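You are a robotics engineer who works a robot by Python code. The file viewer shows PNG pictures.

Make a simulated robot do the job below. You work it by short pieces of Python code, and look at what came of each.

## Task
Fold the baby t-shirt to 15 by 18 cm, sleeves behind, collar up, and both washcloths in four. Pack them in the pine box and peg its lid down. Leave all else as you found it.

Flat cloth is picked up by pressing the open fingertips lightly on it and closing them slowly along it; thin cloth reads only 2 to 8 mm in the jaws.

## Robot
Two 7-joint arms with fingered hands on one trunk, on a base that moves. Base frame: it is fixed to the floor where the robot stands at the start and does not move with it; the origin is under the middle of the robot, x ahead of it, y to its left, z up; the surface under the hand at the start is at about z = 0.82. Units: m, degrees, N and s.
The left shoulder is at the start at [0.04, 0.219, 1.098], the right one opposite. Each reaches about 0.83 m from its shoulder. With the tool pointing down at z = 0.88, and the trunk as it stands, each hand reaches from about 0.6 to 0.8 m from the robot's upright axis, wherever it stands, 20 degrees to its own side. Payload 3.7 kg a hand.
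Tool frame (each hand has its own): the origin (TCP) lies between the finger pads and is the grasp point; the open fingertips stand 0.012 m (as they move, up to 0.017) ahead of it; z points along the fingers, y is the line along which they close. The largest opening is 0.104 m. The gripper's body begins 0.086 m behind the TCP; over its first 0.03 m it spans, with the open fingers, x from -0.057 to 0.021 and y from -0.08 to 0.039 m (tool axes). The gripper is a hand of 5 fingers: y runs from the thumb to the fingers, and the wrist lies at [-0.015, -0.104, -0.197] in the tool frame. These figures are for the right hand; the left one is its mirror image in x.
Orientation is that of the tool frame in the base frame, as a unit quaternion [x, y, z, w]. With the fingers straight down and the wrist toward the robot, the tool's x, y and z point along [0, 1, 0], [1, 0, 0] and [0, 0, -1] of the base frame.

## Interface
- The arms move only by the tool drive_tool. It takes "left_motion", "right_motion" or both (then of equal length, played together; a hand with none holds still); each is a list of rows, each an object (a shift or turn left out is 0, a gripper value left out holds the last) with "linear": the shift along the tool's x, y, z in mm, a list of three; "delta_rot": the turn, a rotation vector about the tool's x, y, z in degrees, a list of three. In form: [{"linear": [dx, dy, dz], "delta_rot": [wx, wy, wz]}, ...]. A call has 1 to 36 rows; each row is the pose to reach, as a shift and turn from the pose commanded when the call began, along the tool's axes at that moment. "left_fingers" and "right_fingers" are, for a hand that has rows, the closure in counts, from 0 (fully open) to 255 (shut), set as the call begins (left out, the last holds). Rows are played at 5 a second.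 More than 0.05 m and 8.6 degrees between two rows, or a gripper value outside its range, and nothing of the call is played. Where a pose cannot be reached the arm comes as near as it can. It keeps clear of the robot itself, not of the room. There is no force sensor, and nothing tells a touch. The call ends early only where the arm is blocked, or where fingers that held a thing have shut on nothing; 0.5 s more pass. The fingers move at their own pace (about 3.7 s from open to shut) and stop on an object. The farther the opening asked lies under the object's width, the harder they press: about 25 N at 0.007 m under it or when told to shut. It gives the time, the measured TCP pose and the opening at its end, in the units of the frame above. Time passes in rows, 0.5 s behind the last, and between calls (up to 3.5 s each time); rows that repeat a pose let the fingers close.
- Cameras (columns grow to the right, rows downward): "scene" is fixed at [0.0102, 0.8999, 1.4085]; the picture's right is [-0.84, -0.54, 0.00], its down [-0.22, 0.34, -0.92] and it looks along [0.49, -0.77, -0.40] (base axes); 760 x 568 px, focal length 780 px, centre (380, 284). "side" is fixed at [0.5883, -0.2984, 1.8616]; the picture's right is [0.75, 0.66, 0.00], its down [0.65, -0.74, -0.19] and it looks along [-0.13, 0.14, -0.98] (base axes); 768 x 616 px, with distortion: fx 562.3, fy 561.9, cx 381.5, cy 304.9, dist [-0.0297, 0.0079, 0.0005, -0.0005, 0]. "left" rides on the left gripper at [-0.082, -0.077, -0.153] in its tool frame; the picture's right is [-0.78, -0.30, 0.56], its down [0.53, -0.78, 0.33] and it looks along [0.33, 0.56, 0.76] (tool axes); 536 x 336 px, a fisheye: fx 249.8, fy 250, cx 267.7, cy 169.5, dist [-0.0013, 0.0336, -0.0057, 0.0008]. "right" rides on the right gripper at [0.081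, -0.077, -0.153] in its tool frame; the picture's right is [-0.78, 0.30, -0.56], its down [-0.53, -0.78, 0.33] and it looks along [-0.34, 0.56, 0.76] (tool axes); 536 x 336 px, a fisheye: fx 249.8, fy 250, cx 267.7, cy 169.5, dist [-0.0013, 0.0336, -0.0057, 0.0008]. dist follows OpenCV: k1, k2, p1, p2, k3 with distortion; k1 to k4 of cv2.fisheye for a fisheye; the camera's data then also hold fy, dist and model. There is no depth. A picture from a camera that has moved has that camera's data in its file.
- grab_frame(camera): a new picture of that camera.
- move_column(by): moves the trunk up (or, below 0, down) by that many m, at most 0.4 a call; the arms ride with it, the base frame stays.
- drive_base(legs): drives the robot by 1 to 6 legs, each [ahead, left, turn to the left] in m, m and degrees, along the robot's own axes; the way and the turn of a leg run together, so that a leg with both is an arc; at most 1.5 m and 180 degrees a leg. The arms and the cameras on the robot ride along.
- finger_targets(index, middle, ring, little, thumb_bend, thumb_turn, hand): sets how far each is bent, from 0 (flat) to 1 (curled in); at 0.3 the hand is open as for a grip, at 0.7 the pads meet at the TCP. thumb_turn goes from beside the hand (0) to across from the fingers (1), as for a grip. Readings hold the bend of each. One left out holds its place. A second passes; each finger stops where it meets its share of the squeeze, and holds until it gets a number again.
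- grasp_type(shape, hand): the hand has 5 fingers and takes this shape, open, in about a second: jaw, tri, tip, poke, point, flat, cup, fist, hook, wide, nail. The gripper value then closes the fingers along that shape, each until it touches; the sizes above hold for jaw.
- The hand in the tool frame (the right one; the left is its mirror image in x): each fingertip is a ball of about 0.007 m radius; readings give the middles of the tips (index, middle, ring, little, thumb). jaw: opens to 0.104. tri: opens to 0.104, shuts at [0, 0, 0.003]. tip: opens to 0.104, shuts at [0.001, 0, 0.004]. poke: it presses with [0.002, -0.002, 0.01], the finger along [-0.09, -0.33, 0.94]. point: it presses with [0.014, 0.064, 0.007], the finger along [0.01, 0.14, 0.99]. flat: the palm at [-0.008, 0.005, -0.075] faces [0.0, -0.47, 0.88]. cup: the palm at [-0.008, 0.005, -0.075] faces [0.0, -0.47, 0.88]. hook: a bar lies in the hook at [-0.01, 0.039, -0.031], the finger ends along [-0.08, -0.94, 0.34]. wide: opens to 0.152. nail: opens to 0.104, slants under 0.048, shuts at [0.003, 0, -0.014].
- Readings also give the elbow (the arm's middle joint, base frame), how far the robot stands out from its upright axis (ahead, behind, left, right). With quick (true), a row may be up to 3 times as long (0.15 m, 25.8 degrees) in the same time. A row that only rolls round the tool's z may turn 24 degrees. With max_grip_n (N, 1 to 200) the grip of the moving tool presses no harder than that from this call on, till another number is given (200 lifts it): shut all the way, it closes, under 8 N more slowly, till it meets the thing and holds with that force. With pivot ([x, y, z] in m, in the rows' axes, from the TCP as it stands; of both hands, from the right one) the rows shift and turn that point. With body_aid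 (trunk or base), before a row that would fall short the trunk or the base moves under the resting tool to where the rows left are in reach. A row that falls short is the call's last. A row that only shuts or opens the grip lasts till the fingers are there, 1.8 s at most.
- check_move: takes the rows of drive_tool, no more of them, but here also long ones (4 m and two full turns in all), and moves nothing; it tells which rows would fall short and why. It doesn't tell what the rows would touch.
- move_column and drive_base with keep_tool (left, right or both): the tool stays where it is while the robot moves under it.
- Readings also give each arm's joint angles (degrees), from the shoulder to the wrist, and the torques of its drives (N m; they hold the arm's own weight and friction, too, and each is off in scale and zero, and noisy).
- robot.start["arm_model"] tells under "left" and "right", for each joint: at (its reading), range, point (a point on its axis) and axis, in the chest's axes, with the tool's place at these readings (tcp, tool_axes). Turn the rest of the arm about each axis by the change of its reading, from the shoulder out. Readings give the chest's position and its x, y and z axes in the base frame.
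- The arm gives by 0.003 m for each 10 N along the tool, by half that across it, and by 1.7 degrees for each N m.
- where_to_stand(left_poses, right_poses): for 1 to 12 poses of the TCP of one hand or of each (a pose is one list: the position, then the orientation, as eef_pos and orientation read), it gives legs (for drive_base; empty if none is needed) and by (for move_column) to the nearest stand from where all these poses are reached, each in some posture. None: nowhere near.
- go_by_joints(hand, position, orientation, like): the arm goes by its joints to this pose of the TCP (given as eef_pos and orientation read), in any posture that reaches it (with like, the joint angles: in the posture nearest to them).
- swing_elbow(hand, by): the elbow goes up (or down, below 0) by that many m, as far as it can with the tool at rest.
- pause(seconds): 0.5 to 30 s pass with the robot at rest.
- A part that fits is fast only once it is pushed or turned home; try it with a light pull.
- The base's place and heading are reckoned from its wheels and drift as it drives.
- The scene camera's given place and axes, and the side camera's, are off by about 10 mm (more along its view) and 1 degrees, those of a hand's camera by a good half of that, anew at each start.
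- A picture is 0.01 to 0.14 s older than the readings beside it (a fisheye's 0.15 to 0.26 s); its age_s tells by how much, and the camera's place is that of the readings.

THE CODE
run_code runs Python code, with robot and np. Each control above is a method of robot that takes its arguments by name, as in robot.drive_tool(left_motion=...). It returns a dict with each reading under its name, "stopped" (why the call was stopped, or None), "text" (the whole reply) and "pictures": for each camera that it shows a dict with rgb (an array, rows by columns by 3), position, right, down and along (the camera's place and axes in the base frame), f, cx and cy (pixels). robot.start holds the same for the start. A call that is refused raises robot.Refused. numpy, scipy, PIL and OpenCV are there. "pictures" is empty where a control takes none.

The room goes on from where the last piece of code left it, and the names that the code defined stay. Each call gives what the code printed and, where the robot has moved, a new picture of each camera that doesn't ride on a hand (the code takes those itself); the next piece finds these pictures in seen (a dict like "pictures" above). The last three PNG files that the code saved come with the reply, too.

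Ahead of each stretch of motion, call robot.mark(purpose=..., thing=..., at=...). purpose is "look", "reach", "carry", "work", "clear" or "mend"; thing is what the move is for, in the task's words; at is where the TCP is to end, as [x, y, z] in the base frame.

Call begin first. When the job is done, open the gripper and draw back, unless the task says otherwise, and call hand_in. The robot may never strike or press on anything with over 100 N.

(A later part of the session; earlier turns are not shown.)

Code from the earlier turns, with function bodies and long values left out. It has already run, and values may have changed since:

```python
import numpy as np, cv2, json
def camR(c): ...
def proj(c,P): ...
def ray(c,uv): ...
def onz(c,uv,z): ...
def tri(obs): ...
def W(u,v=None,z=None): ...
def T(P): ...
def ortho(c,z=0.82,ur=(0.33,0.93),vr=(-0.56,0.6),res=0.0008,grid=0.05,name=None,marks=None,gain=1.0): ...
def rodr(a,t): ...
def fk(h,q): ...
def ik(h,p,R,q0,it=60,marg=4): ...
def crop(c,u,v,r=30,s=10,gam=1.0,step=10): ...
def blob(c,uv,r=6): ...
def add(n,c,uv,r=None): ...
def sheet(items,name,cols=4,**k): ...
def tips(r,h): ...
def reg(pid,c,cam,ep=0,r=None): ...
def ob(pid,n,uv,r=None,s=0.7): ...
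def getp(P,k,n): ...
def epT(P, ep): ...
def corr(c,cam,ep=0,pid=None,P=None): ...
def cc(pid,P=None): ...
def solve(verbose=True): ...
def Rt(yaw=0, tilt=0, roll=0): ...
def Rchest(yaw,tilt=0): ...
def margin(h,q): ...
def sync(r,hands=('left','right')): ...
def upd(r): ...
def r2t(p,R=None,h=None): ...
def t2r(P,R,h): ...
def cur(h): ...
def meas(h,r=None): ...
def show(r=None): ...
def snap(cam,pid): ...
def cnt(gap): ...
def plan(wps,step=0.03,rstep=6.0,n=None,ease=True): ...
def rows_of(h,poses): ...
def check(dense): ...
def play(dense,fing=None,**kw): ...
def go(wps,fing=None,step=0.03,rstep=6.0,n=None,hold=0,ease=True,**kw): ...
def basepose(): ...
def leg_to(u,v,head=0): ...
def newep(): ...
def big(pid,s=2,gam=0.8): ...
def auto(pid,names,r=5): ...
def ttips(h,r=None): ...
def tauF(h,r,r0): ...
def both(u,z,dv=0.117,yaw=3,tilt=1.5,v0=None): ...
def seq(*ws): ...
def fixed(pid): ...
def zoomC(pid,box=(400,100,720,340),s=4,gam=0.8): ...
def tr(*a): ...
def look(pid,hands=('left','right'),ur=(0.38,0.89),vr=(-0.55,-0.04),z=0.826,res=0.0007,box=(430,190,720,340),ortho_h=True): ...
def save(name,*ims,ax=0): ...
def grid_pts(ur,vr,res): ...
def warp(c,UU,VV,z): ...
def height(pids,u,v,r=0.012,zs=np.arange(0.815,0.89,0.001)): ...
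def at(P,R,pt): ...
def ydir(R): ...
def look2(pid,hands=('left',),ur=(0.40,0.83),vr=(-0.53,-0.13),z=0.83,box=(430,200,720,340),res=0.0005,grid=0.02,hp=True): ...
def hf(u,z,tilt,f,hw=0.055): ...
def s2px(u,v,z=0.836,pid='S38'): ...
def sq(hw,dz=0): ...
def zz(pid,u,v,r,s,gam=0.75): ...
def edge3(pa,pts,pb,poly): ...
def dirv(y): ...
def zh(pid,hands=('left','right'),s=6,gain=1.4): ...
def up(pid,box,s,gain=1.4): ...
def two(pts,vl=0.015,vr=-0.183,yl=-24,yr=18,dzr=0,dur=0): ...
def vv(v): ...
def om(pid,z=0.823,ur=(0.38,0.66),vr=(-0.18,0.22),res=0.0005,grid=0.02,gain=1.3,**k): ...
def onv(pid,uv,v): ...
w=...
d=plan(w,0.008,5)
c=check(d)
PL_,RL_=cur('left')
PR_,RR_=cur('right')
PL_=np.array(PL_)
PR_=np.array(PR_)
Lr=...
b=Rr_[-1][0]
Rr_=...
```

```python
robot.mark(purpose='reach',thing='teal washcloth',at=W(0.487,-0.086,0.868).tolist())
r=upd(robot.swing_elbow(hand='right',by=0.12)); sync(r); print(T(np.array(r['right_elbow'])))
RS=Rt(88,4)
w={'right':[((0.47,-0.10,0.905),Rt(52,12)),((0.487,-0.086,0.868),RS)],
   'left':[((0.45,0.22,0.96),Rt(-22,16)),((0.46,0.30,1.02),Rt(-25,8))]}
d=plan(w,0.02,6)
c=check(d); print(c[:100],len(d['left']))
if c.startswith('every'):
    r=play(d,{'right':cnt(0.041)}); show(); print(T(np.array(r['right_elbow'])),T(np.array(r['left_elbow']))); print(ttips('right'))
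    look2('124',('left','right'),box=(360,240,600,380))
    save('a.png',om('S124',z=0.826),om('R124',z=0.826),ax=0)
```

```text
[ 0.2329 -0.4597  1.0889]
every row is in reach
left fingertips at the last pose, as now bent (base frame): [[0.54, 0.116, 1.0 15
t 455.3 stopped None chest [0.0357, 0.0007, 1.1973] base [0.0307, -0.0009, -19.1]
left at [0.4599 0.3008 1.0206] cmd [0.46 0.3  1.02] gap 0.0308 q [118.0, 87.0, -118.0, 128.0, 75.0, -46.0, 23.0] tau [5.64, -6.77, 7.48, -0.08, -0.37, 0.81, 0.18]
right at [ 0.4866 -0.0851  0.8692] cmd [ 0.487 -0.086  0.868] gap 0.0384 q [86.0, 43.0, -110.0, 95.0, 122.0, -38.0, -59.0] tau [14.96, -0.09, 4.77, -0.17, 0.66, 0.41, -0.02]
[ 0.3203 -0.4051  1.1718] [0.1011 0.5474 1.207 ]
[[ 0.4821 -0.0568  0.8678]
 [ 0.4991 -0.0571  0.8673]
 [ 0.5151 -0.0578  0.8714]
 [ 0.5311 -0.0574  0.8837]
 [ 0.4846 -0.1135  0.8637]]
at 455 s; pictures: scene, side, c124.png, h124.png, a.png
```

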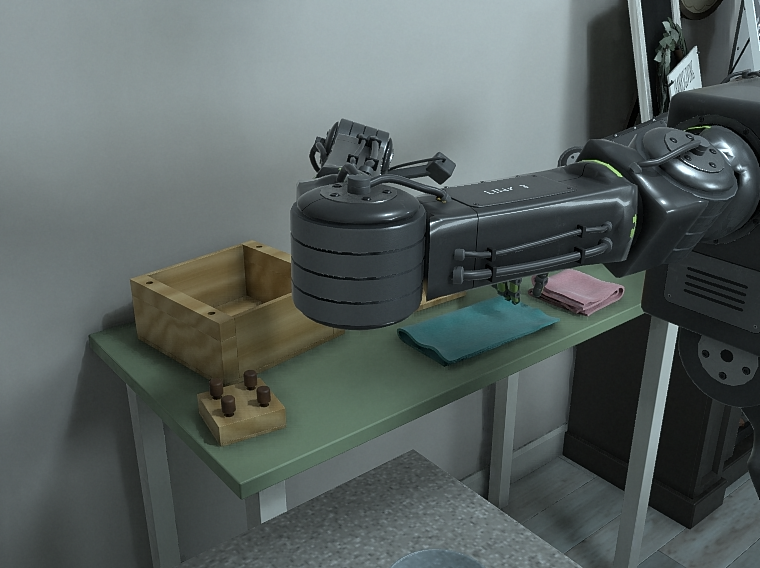

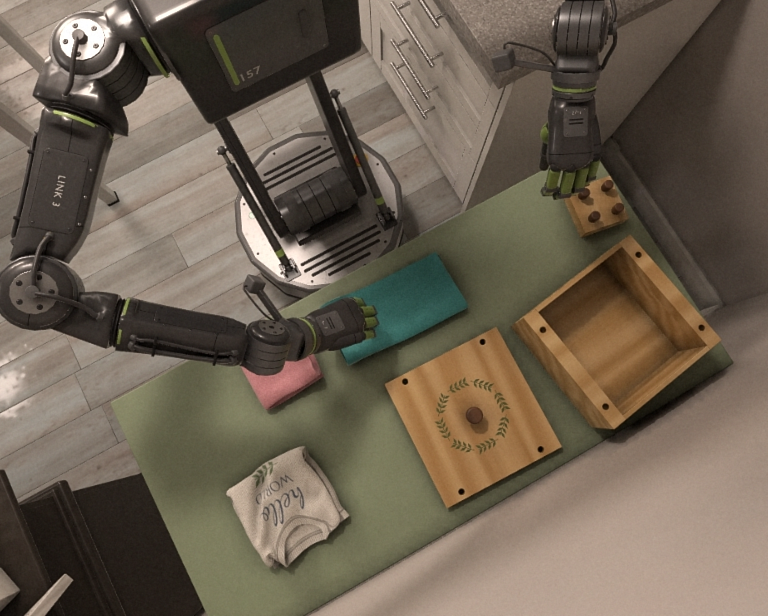

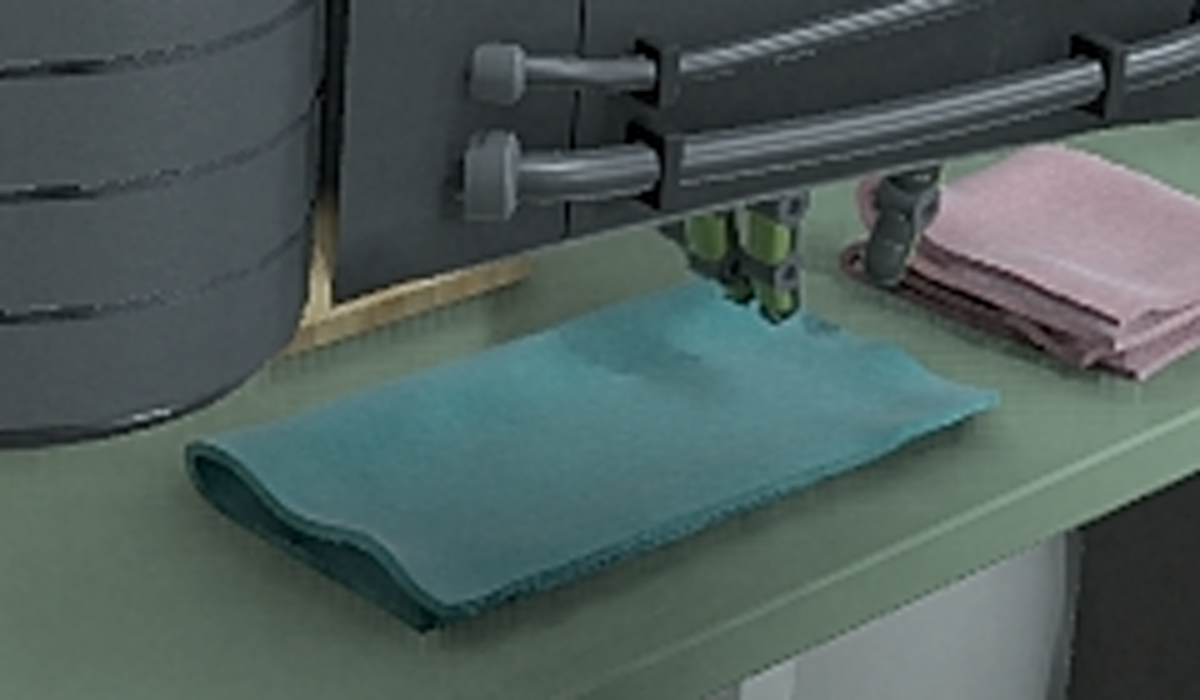

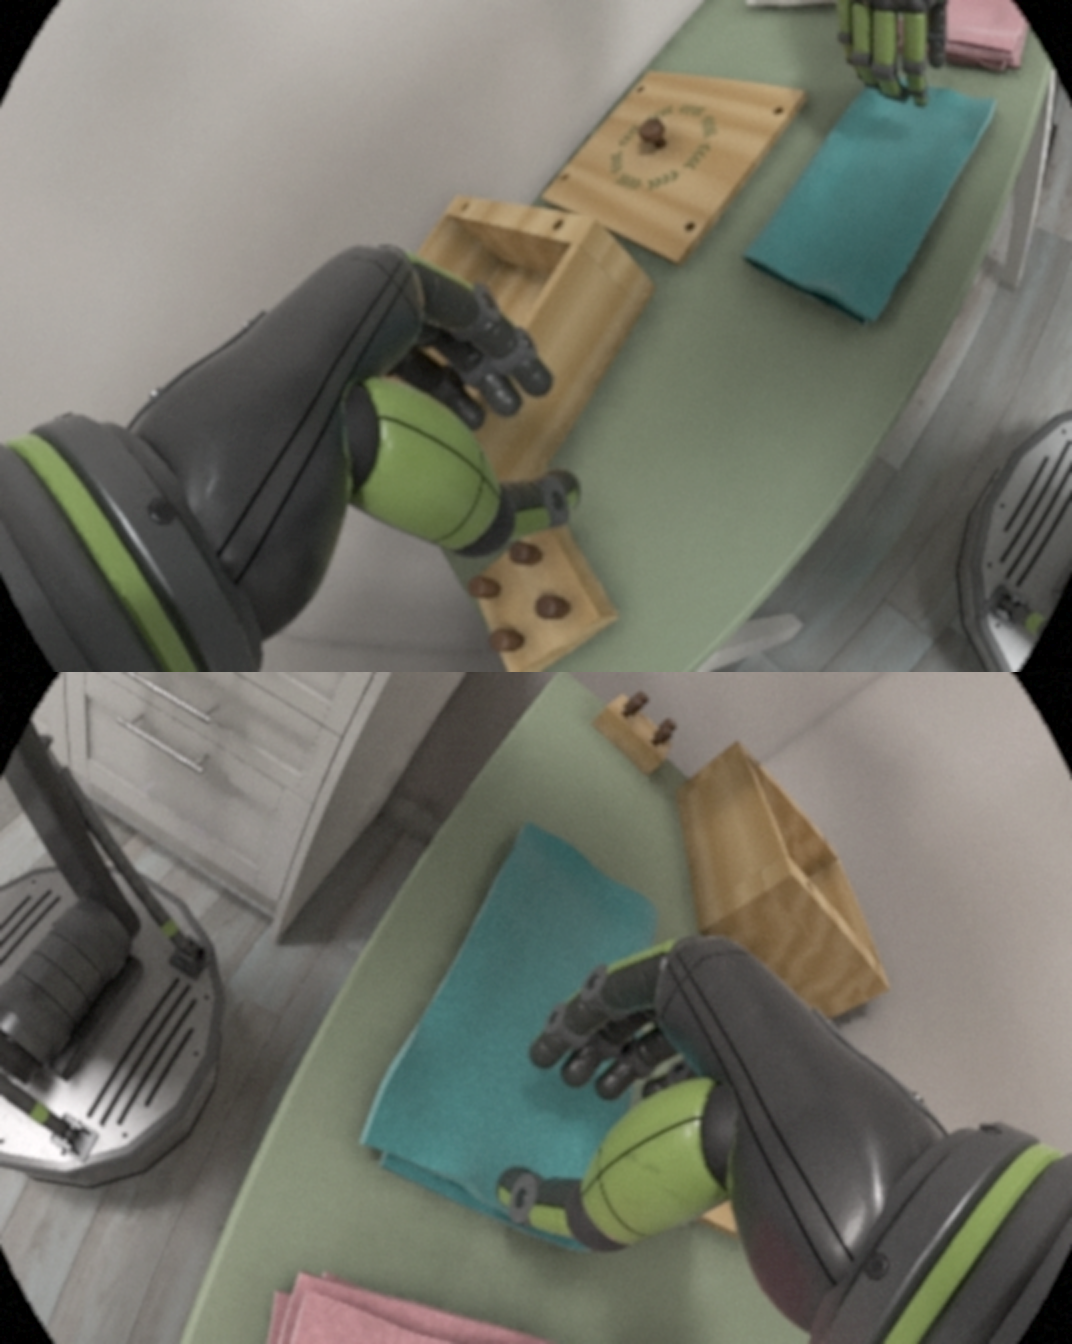

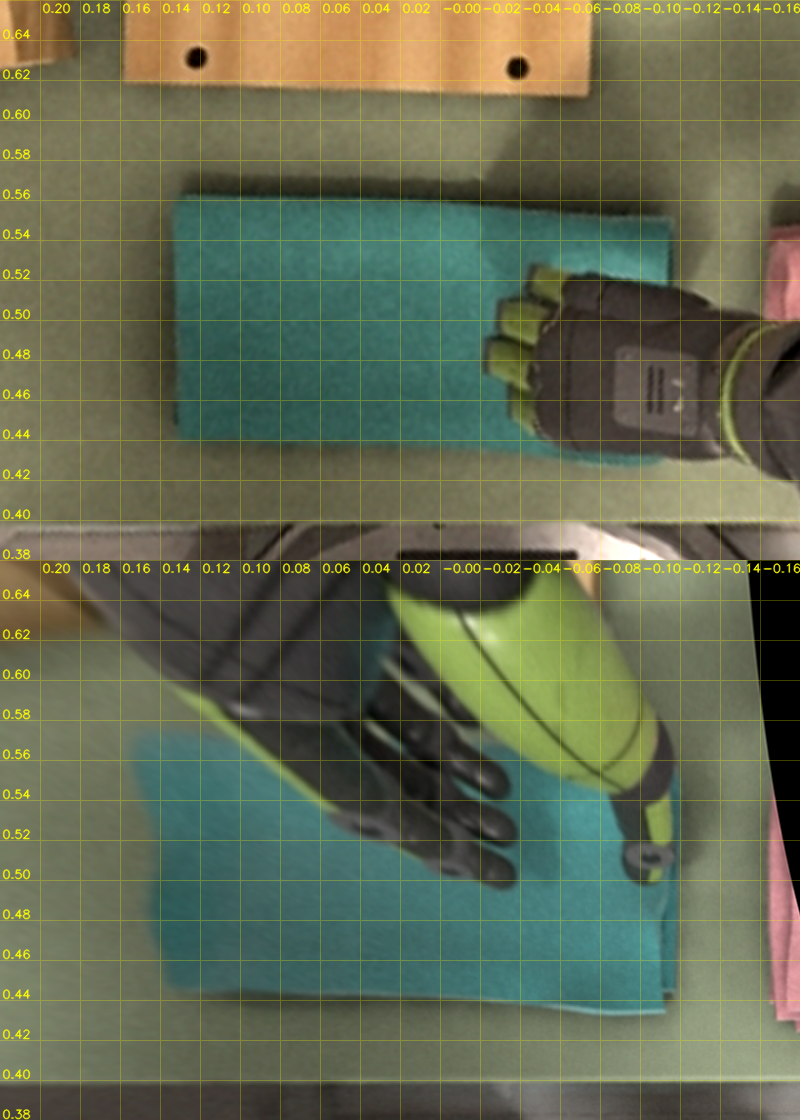

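```python
P0=np.array([0.488,-0.0905,0.8325]); dy=np.array([np.cos(np.radians(88)),np.sin(np.radians(88)),0])
robot.mark(purpose='reach',thing='teal washcloth',at=W(*P0).tolist())
r=play(plan({'right':[(P0+[0,0,0.015],RS),(P0,RS)]},0.012,5)); print(ttips('right'))
robot.mark(purpose='work',thing='teal washcloth',at=W(*(P0+dy*0.03+[0,0,0.045])).tolist())
r=play({'right':[(P0+dy*0.016*min(k/7,1),RS) for k in range(1,11)]},{'right':255}); print(ttips('right'))
P1=P0+dy*0.016
r=play(plan({'right':[(P1+dy*0.003+[0,0,0.02],Rt(88,1)),(P1+dy*0.016+[0,0,0.045],Rt(88,-3))]},0.012,5)); show()
look2('125',('left','right'),box=(360,240,600,380))
```

```text
[[ 0.4839 -0.0617  0.835 ]
 [ 0.5009 -0.062   0.8344]
 [ 0.5169 -0.0627  0.8386]
 [ 0.5329 -0.0622  0.851 ]
 [ 0.4879 -0.117   0.8319]]
[[ 0.4845 -0.0681  0.8323]
 [ 0.5001 -0.0693  0.8331]
 [ 0.518  -0.0745  0.8368]
 [ 0.5326 -0.0739  0.8497]
 [ 0.4891 -0.0868  0.8331]]
t 461.2 stopped None chest [0.036, 0.0012, 1.1978] base [0.0308, -0.0009, -19.1]
left at [0.4598 0.3008 1.0205] cmd [0.46 0.3  1.02] gap 0.0308 q [118.0, 87.0, -118.0, 128.0, 75.0, -46.0, 23.0] tau [6.01, -6.63, 7.44, 0.0, -0.28, 0.76, 0.15]
right at [ 0.4888 -0.0582  0.8789] cmd [ 0.4891 -0.0585  0.8775] gap 0.0 q [93.0, 34.0, -116.0, 95.0, 116.0, -38.0, -46.0] tau [15.55, -0.18, 5.18, -1.14, 0.54, 0.4, -0.07]
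at 461 s; pictures: scene, side, c125.png, h125.png
```

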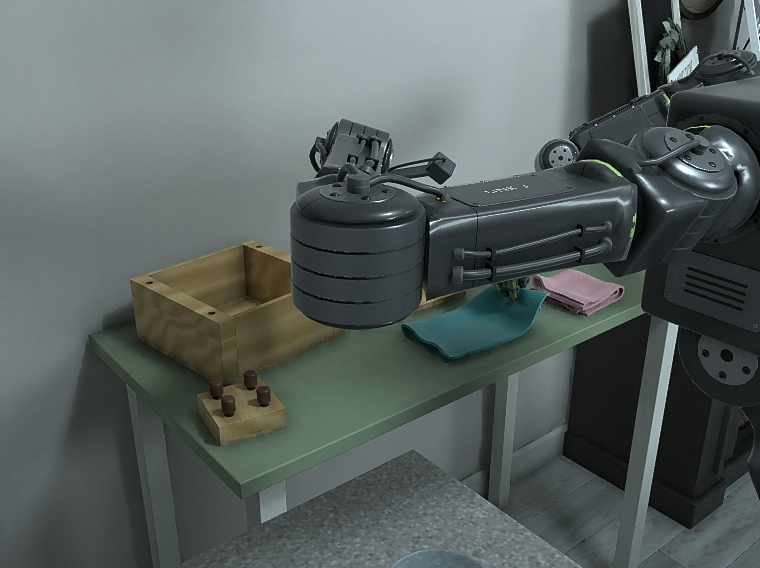

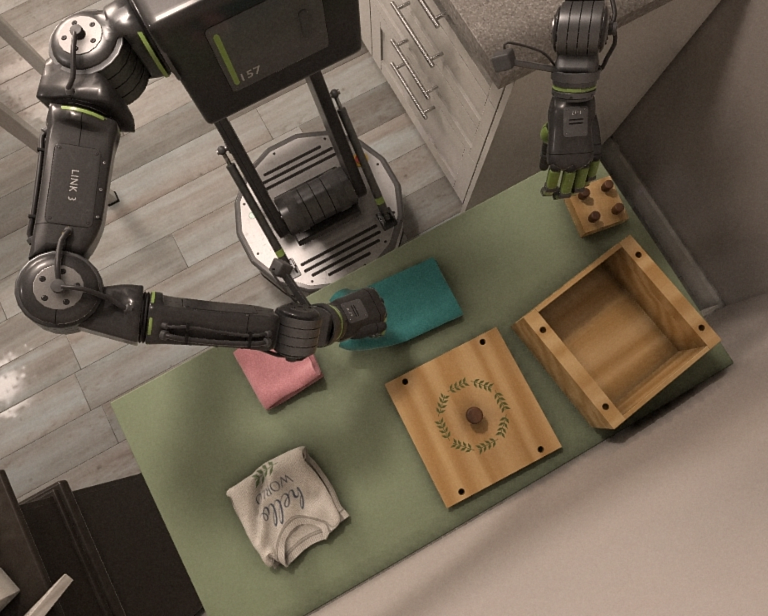

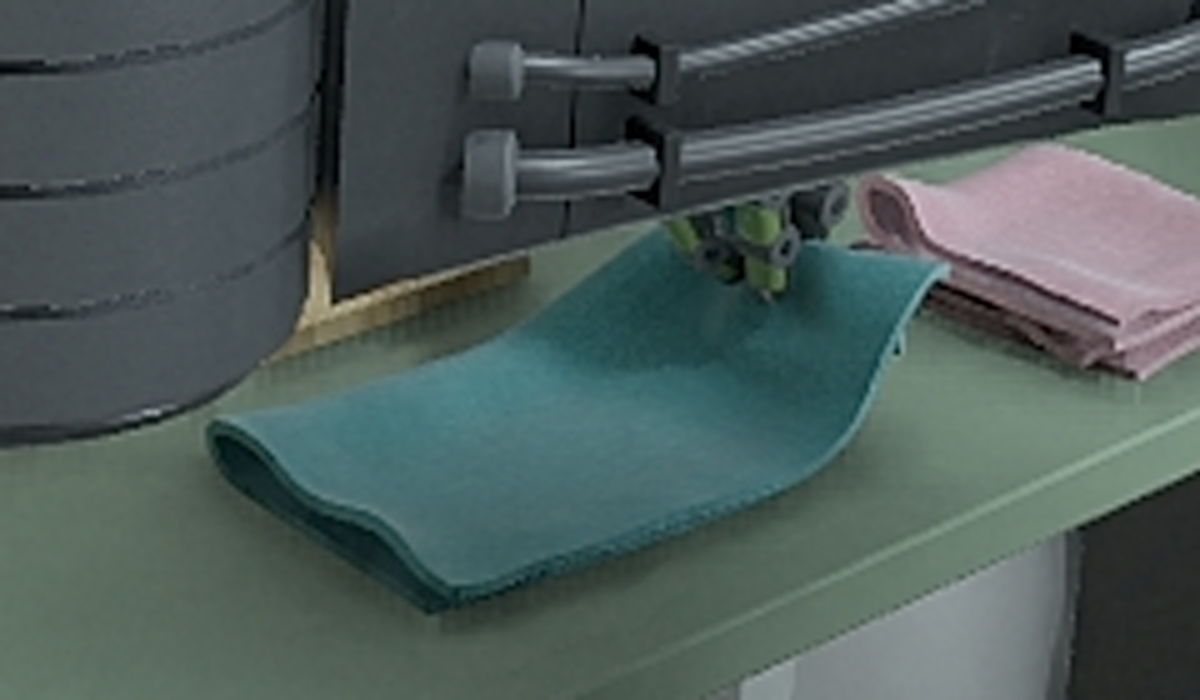

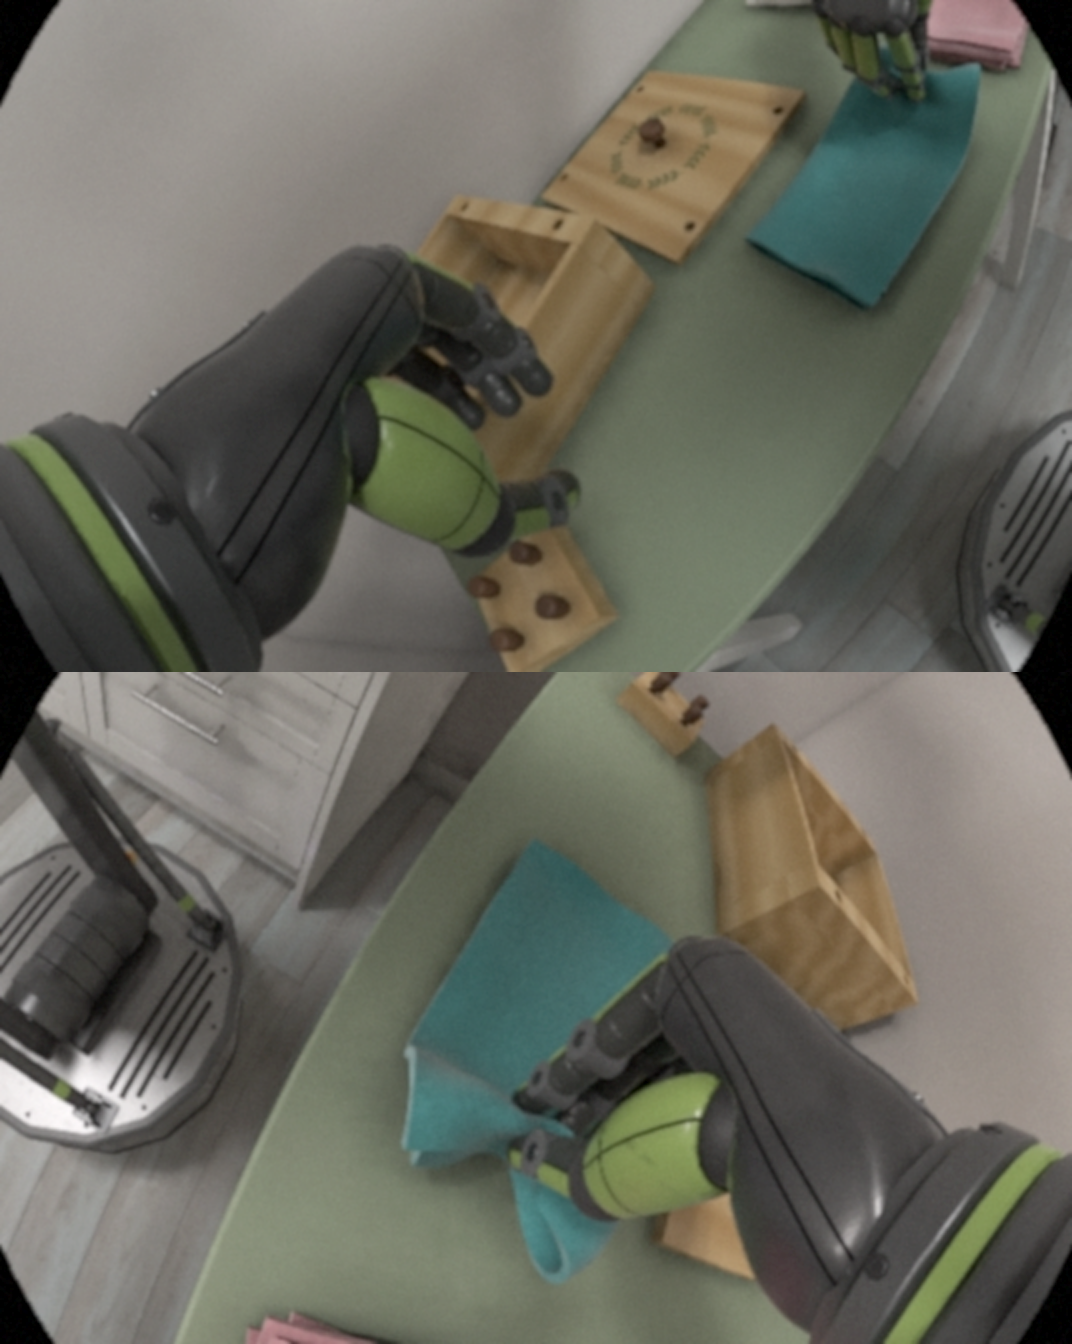

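```python
save('a.png',om('S125',z=0.828),om('L125',z=0.828),ax=0)
print(T(onz(cc('C125'),(446,361.5),0.822)))
```

```text
[0.4562 0.1215 0.822 ]
at 461 s; pictures: a.png
```

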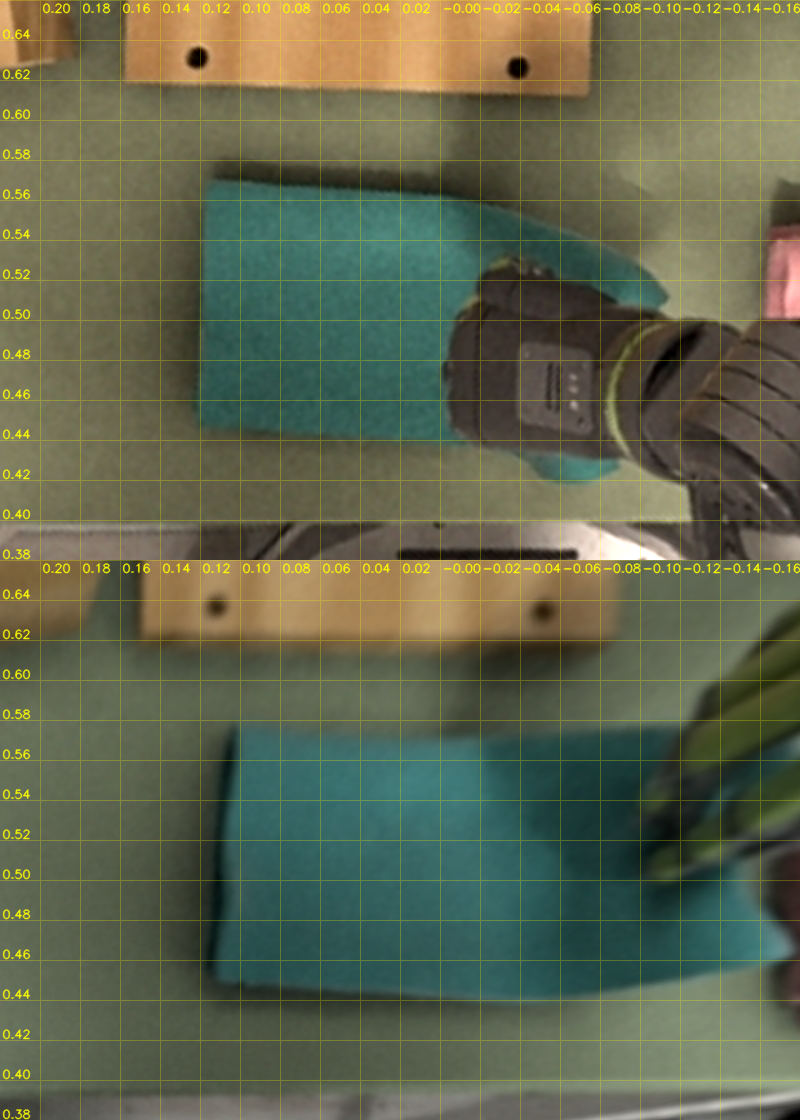

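```python
w={'right':[((0.493,-0.025,0.899),Rt(87,-9)),((0.498,0.015,0.902),Rt(87,-16)),((0.502,0.048,0.888),Rt(87,-23)),((0.504,0.066,0.868),Rt(87,-27))]}
d=plan(w,0.012,4)
c=check(d); print(c[:200],len(d['right']))
if c.startswith('every'):
    robot.mark(purpose='work',thing='teal washcloth',at=W(0.504,0.066,0.868).tolist())
    r=play(d); show()
    look2('126',('left','right'),box=(360,240,600,380))
    save('a.png',om('S126',z=0.83),om('L126',z=0.83),ax=0)
```

```text
every row is in reach
right fingertips at the last pose, as now bent (base frame): [[0.489, -0.095, 0.861], [0.506, -0.103, 0.863], [0.52, -0.108, 0.867], [0.537, -0.107, 0.877], [0.489, -0.111, 0.87] 15
t 464.8 stopped None chest [0.0366, 0.0022, 1.1974] base [0.0308, -0.0009, -19.1]
left at [0.4599 0.3007 1.0205] cmd [0.46 0.3  1.02] gap 0.0308 q [118.0, 87.0, -118.0, 129.0, 75.0, -47.0, 24.0] tau [5.99, -5.91, 7.39, -0.53, -0.24, 0.8, 0.1]
right at [0.5028 0.0665 0.8696] cmd [0.504 0.066 0.868] gap 0.0 q [94.0, -2.0, -118.0, 69.0, 108.0, -56.0, -22.0] tau [17.43, 0.29, 4.04, -2.17, 0.31, 0.22, 0.02]
at 465 s; pictures: scene, side, c126.png, h126.png, a.png
```

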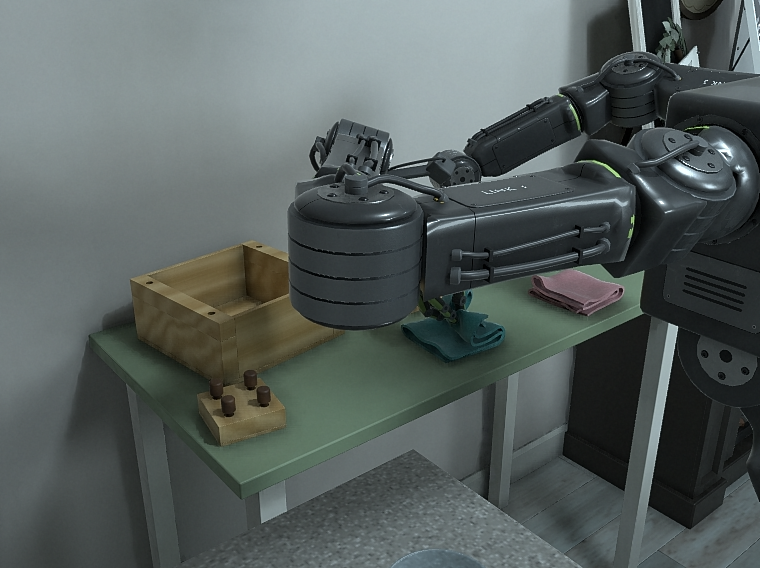

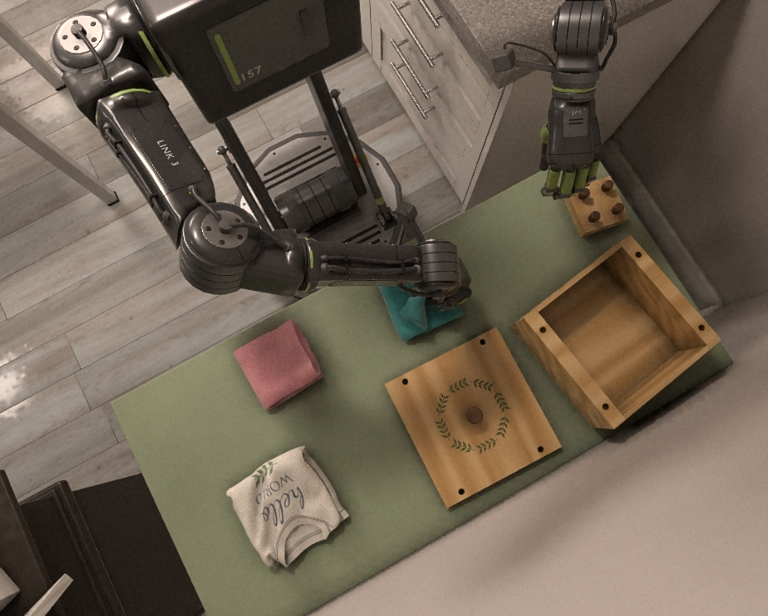

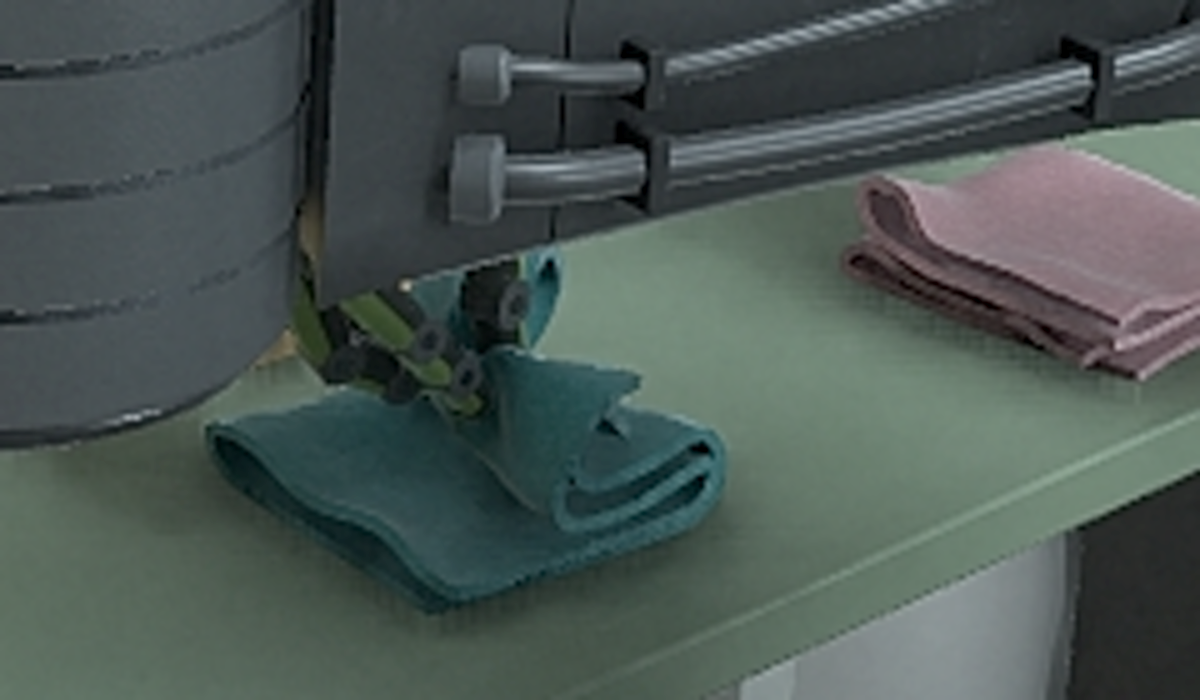

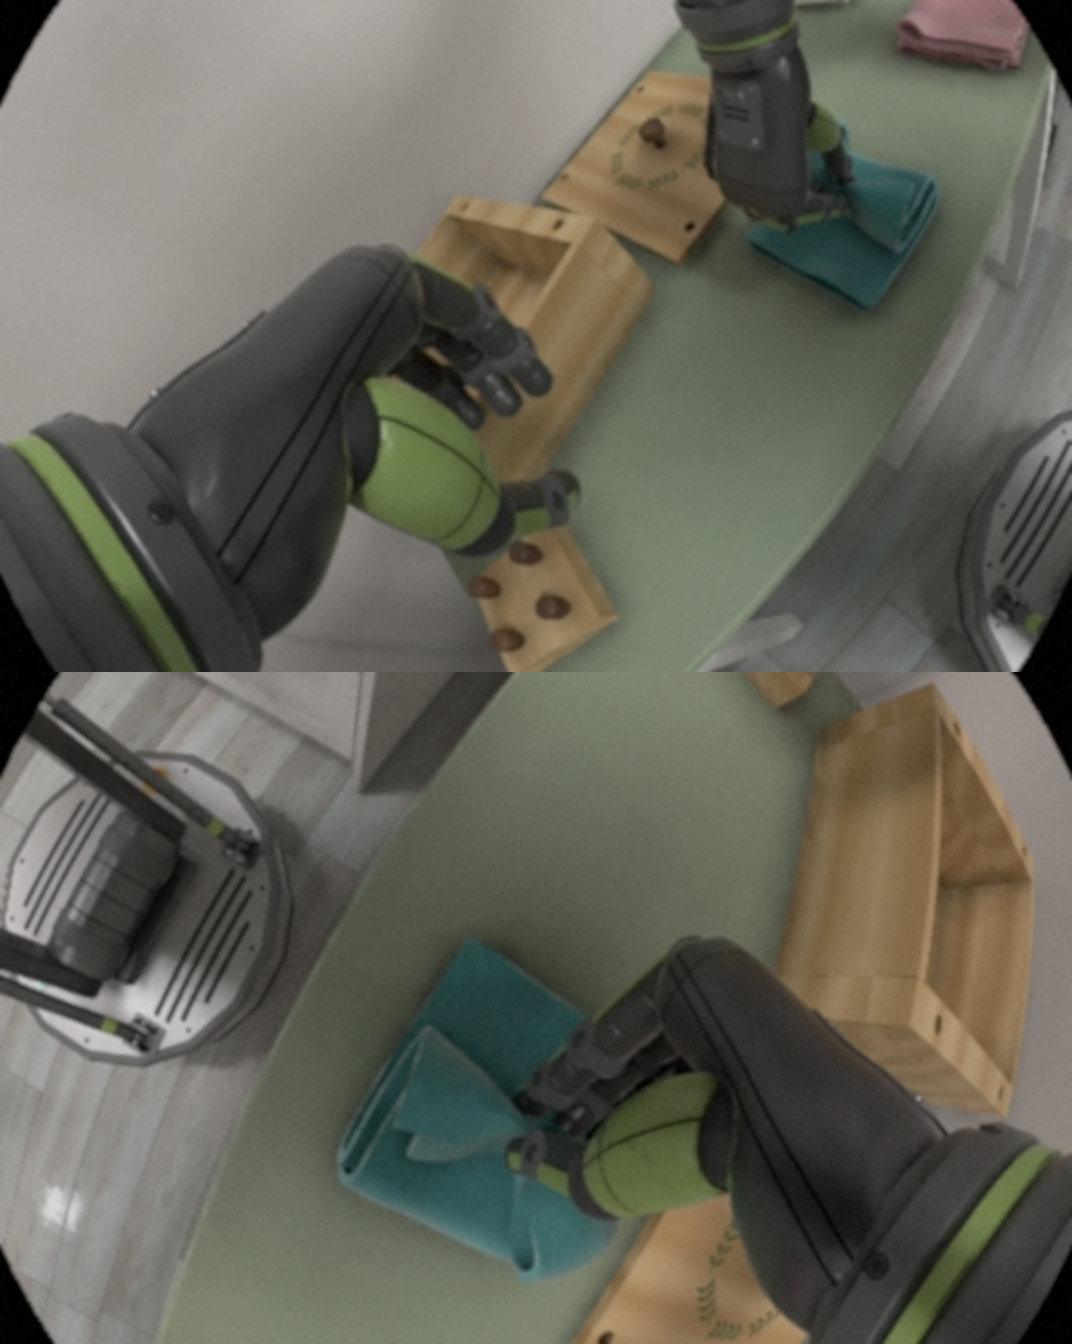

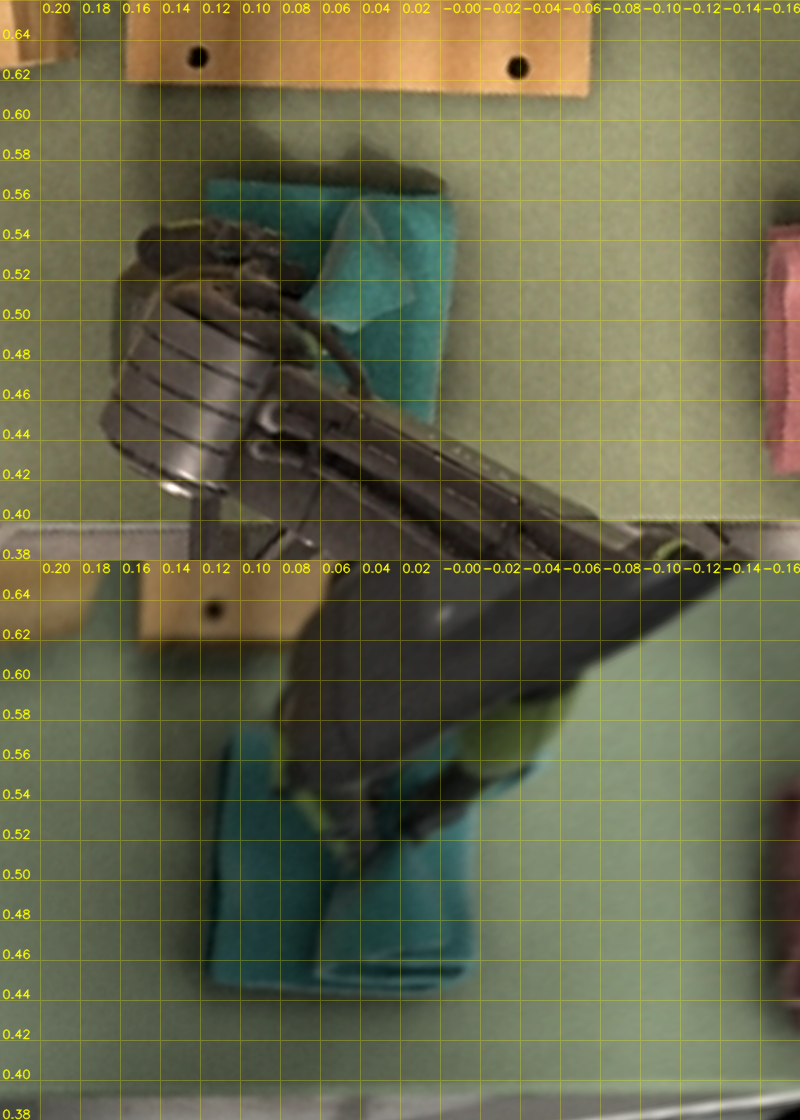

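```python
Rm=Rt(87,-27); Pm=np.array([0.505,0.070,0.860])
robot.mark(purpose='work',thing='teal washcloth',at=W(0.508,0.155,0.856).tolist())
rows=[(np.array([0.5045,0.068,0.864]),Rm)]+[(Pm,Rm)]*8
r=play({'right':rows},{'right':cnt(0.03)}); print(ttips('right'))
th30=np.array([0,-0.023,0.003])
w={'right':[at((0.504,0.068,0.858),Rt(87,-14),th30),at((0.506,0.095,0.853),Rt(87,-2),th30),at((0.508,0.122,0.852),Rt(87,8),th30),at((0.508,0.132,0.862),Rt(87,10),th30),at((0.505,0.125,0.90),Rt(85,10),th30)]}
d=plan(w,0.009,4)
c=check(d); print(c[:300],len(d['right']))
look2('127',('left','right'),box=(360,240,600,380))
```

```text
[[0.4987 0.089  0.848 ]
 [0.5161 0.0883 0.8485]
 [0.5327 0.0891 0.8513]
 [0.549  0.0959 0.861 ]
 [0.5021 0.0492 0.8689]]
every row is in reach
right fingertips at the last pose, as now bent (base frame): [[0.526, 0.001, 0.906], [0.542, -0.006, 0.906], [0.557, -0.014, 0.91], [0.571, -0.02, 0.922], [0.514, -0.042, 0.899]] 18
at 467 s; pictures: scene, side, c127.png, h127.png
```

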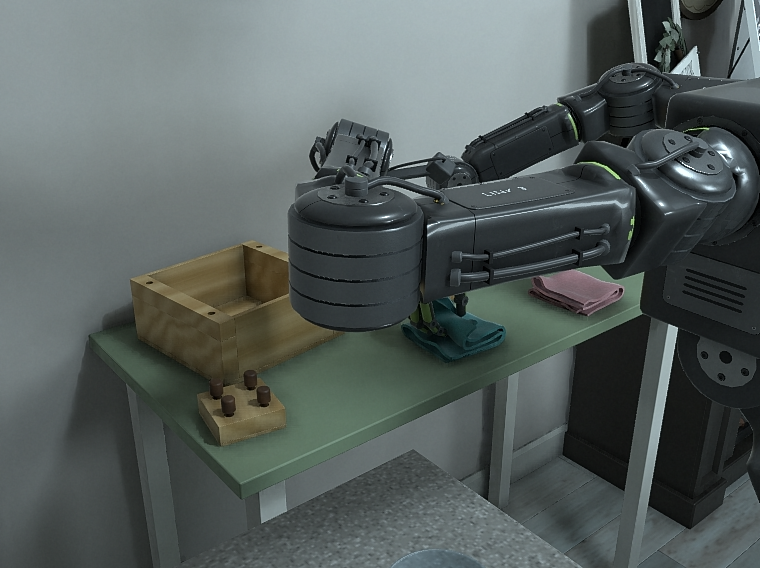

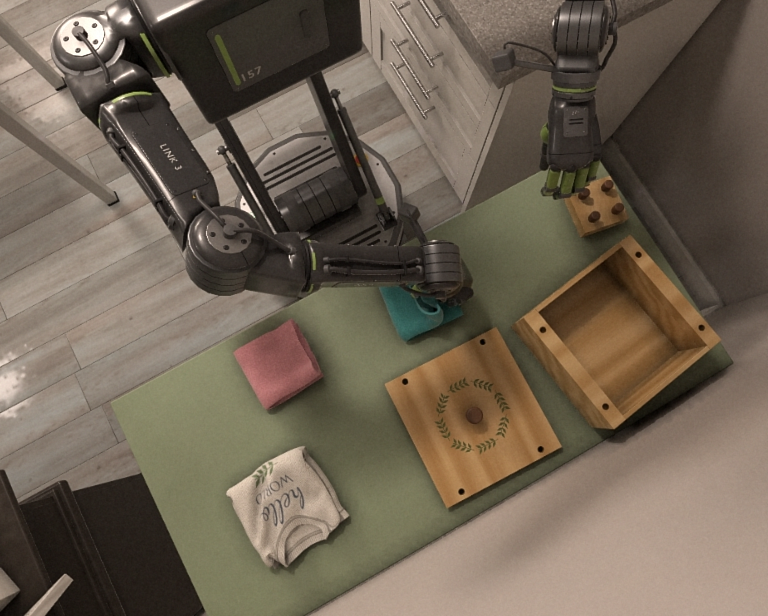

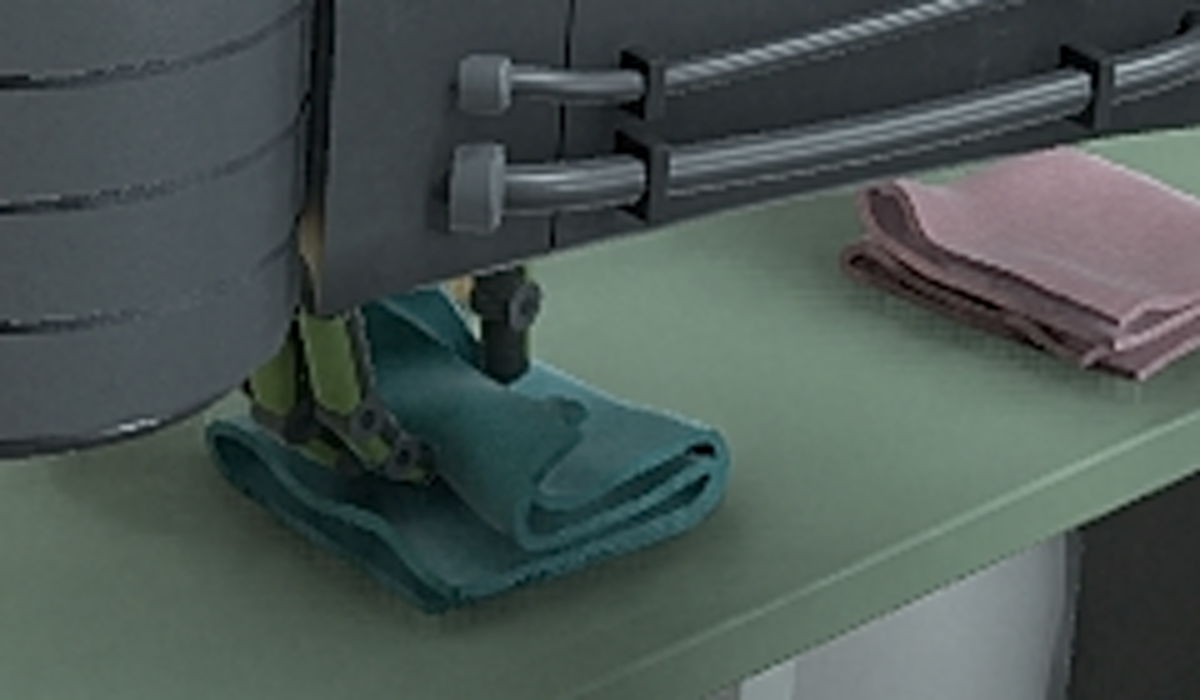

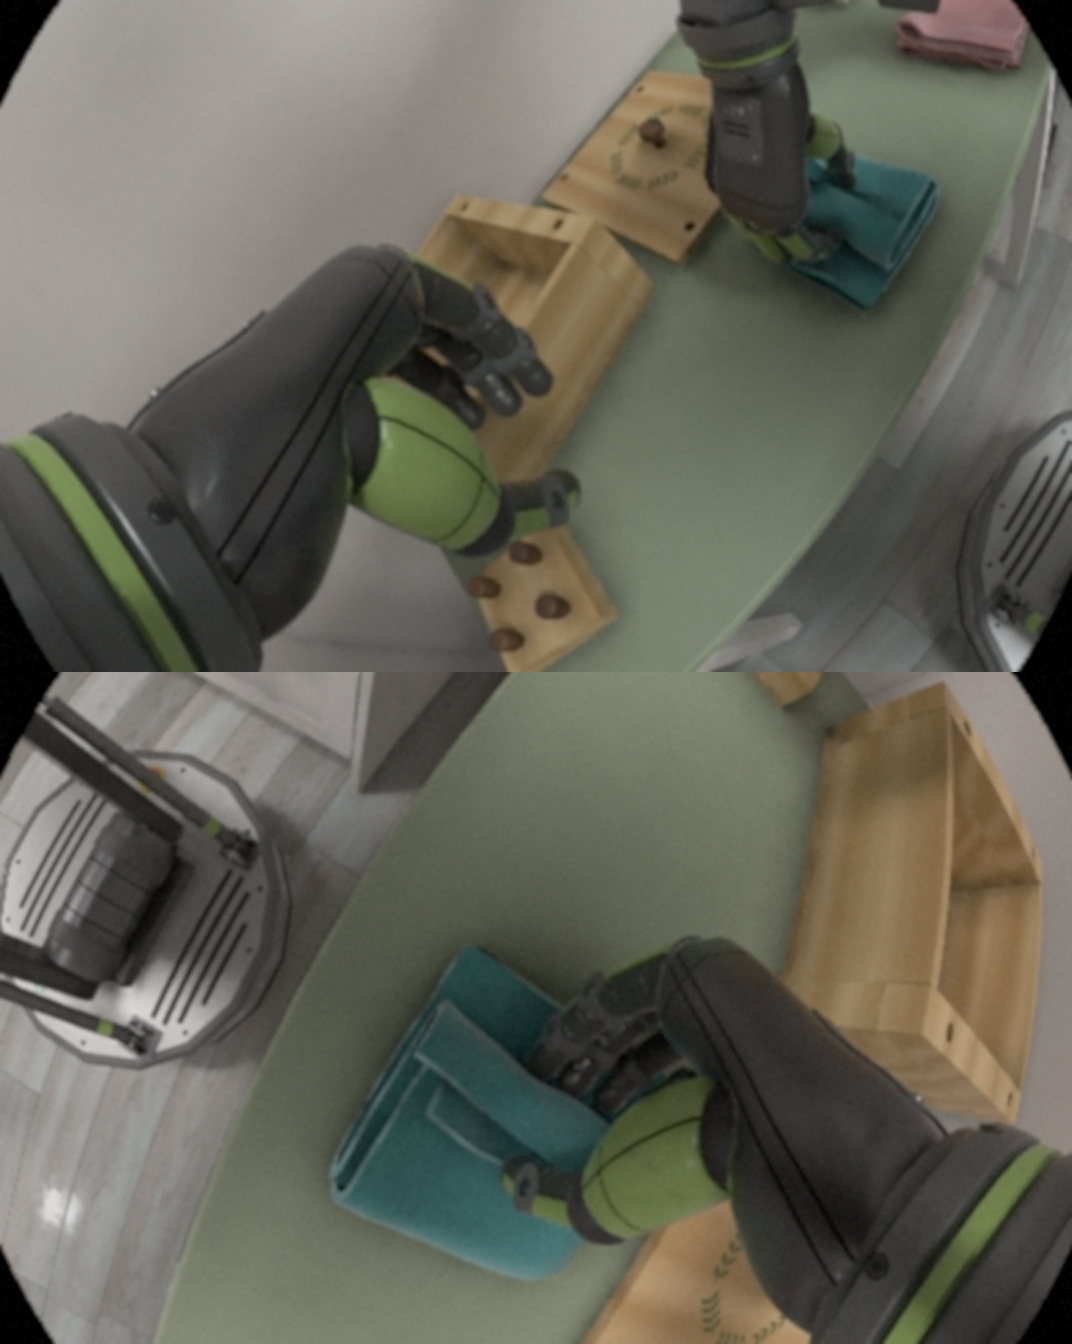

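```python
fixed('128'); snap('left','L128'); snap('right','R128')
save('a.png',up('C128',(420,285,520,365),10,1.9))
save('b.png',up('R128',(155,150,305,310),6,1.7),up('L128',(390,65,480,160),8,1.9),ax=1)
```

```text
at 467 s; pictures: a.png, b.png
```

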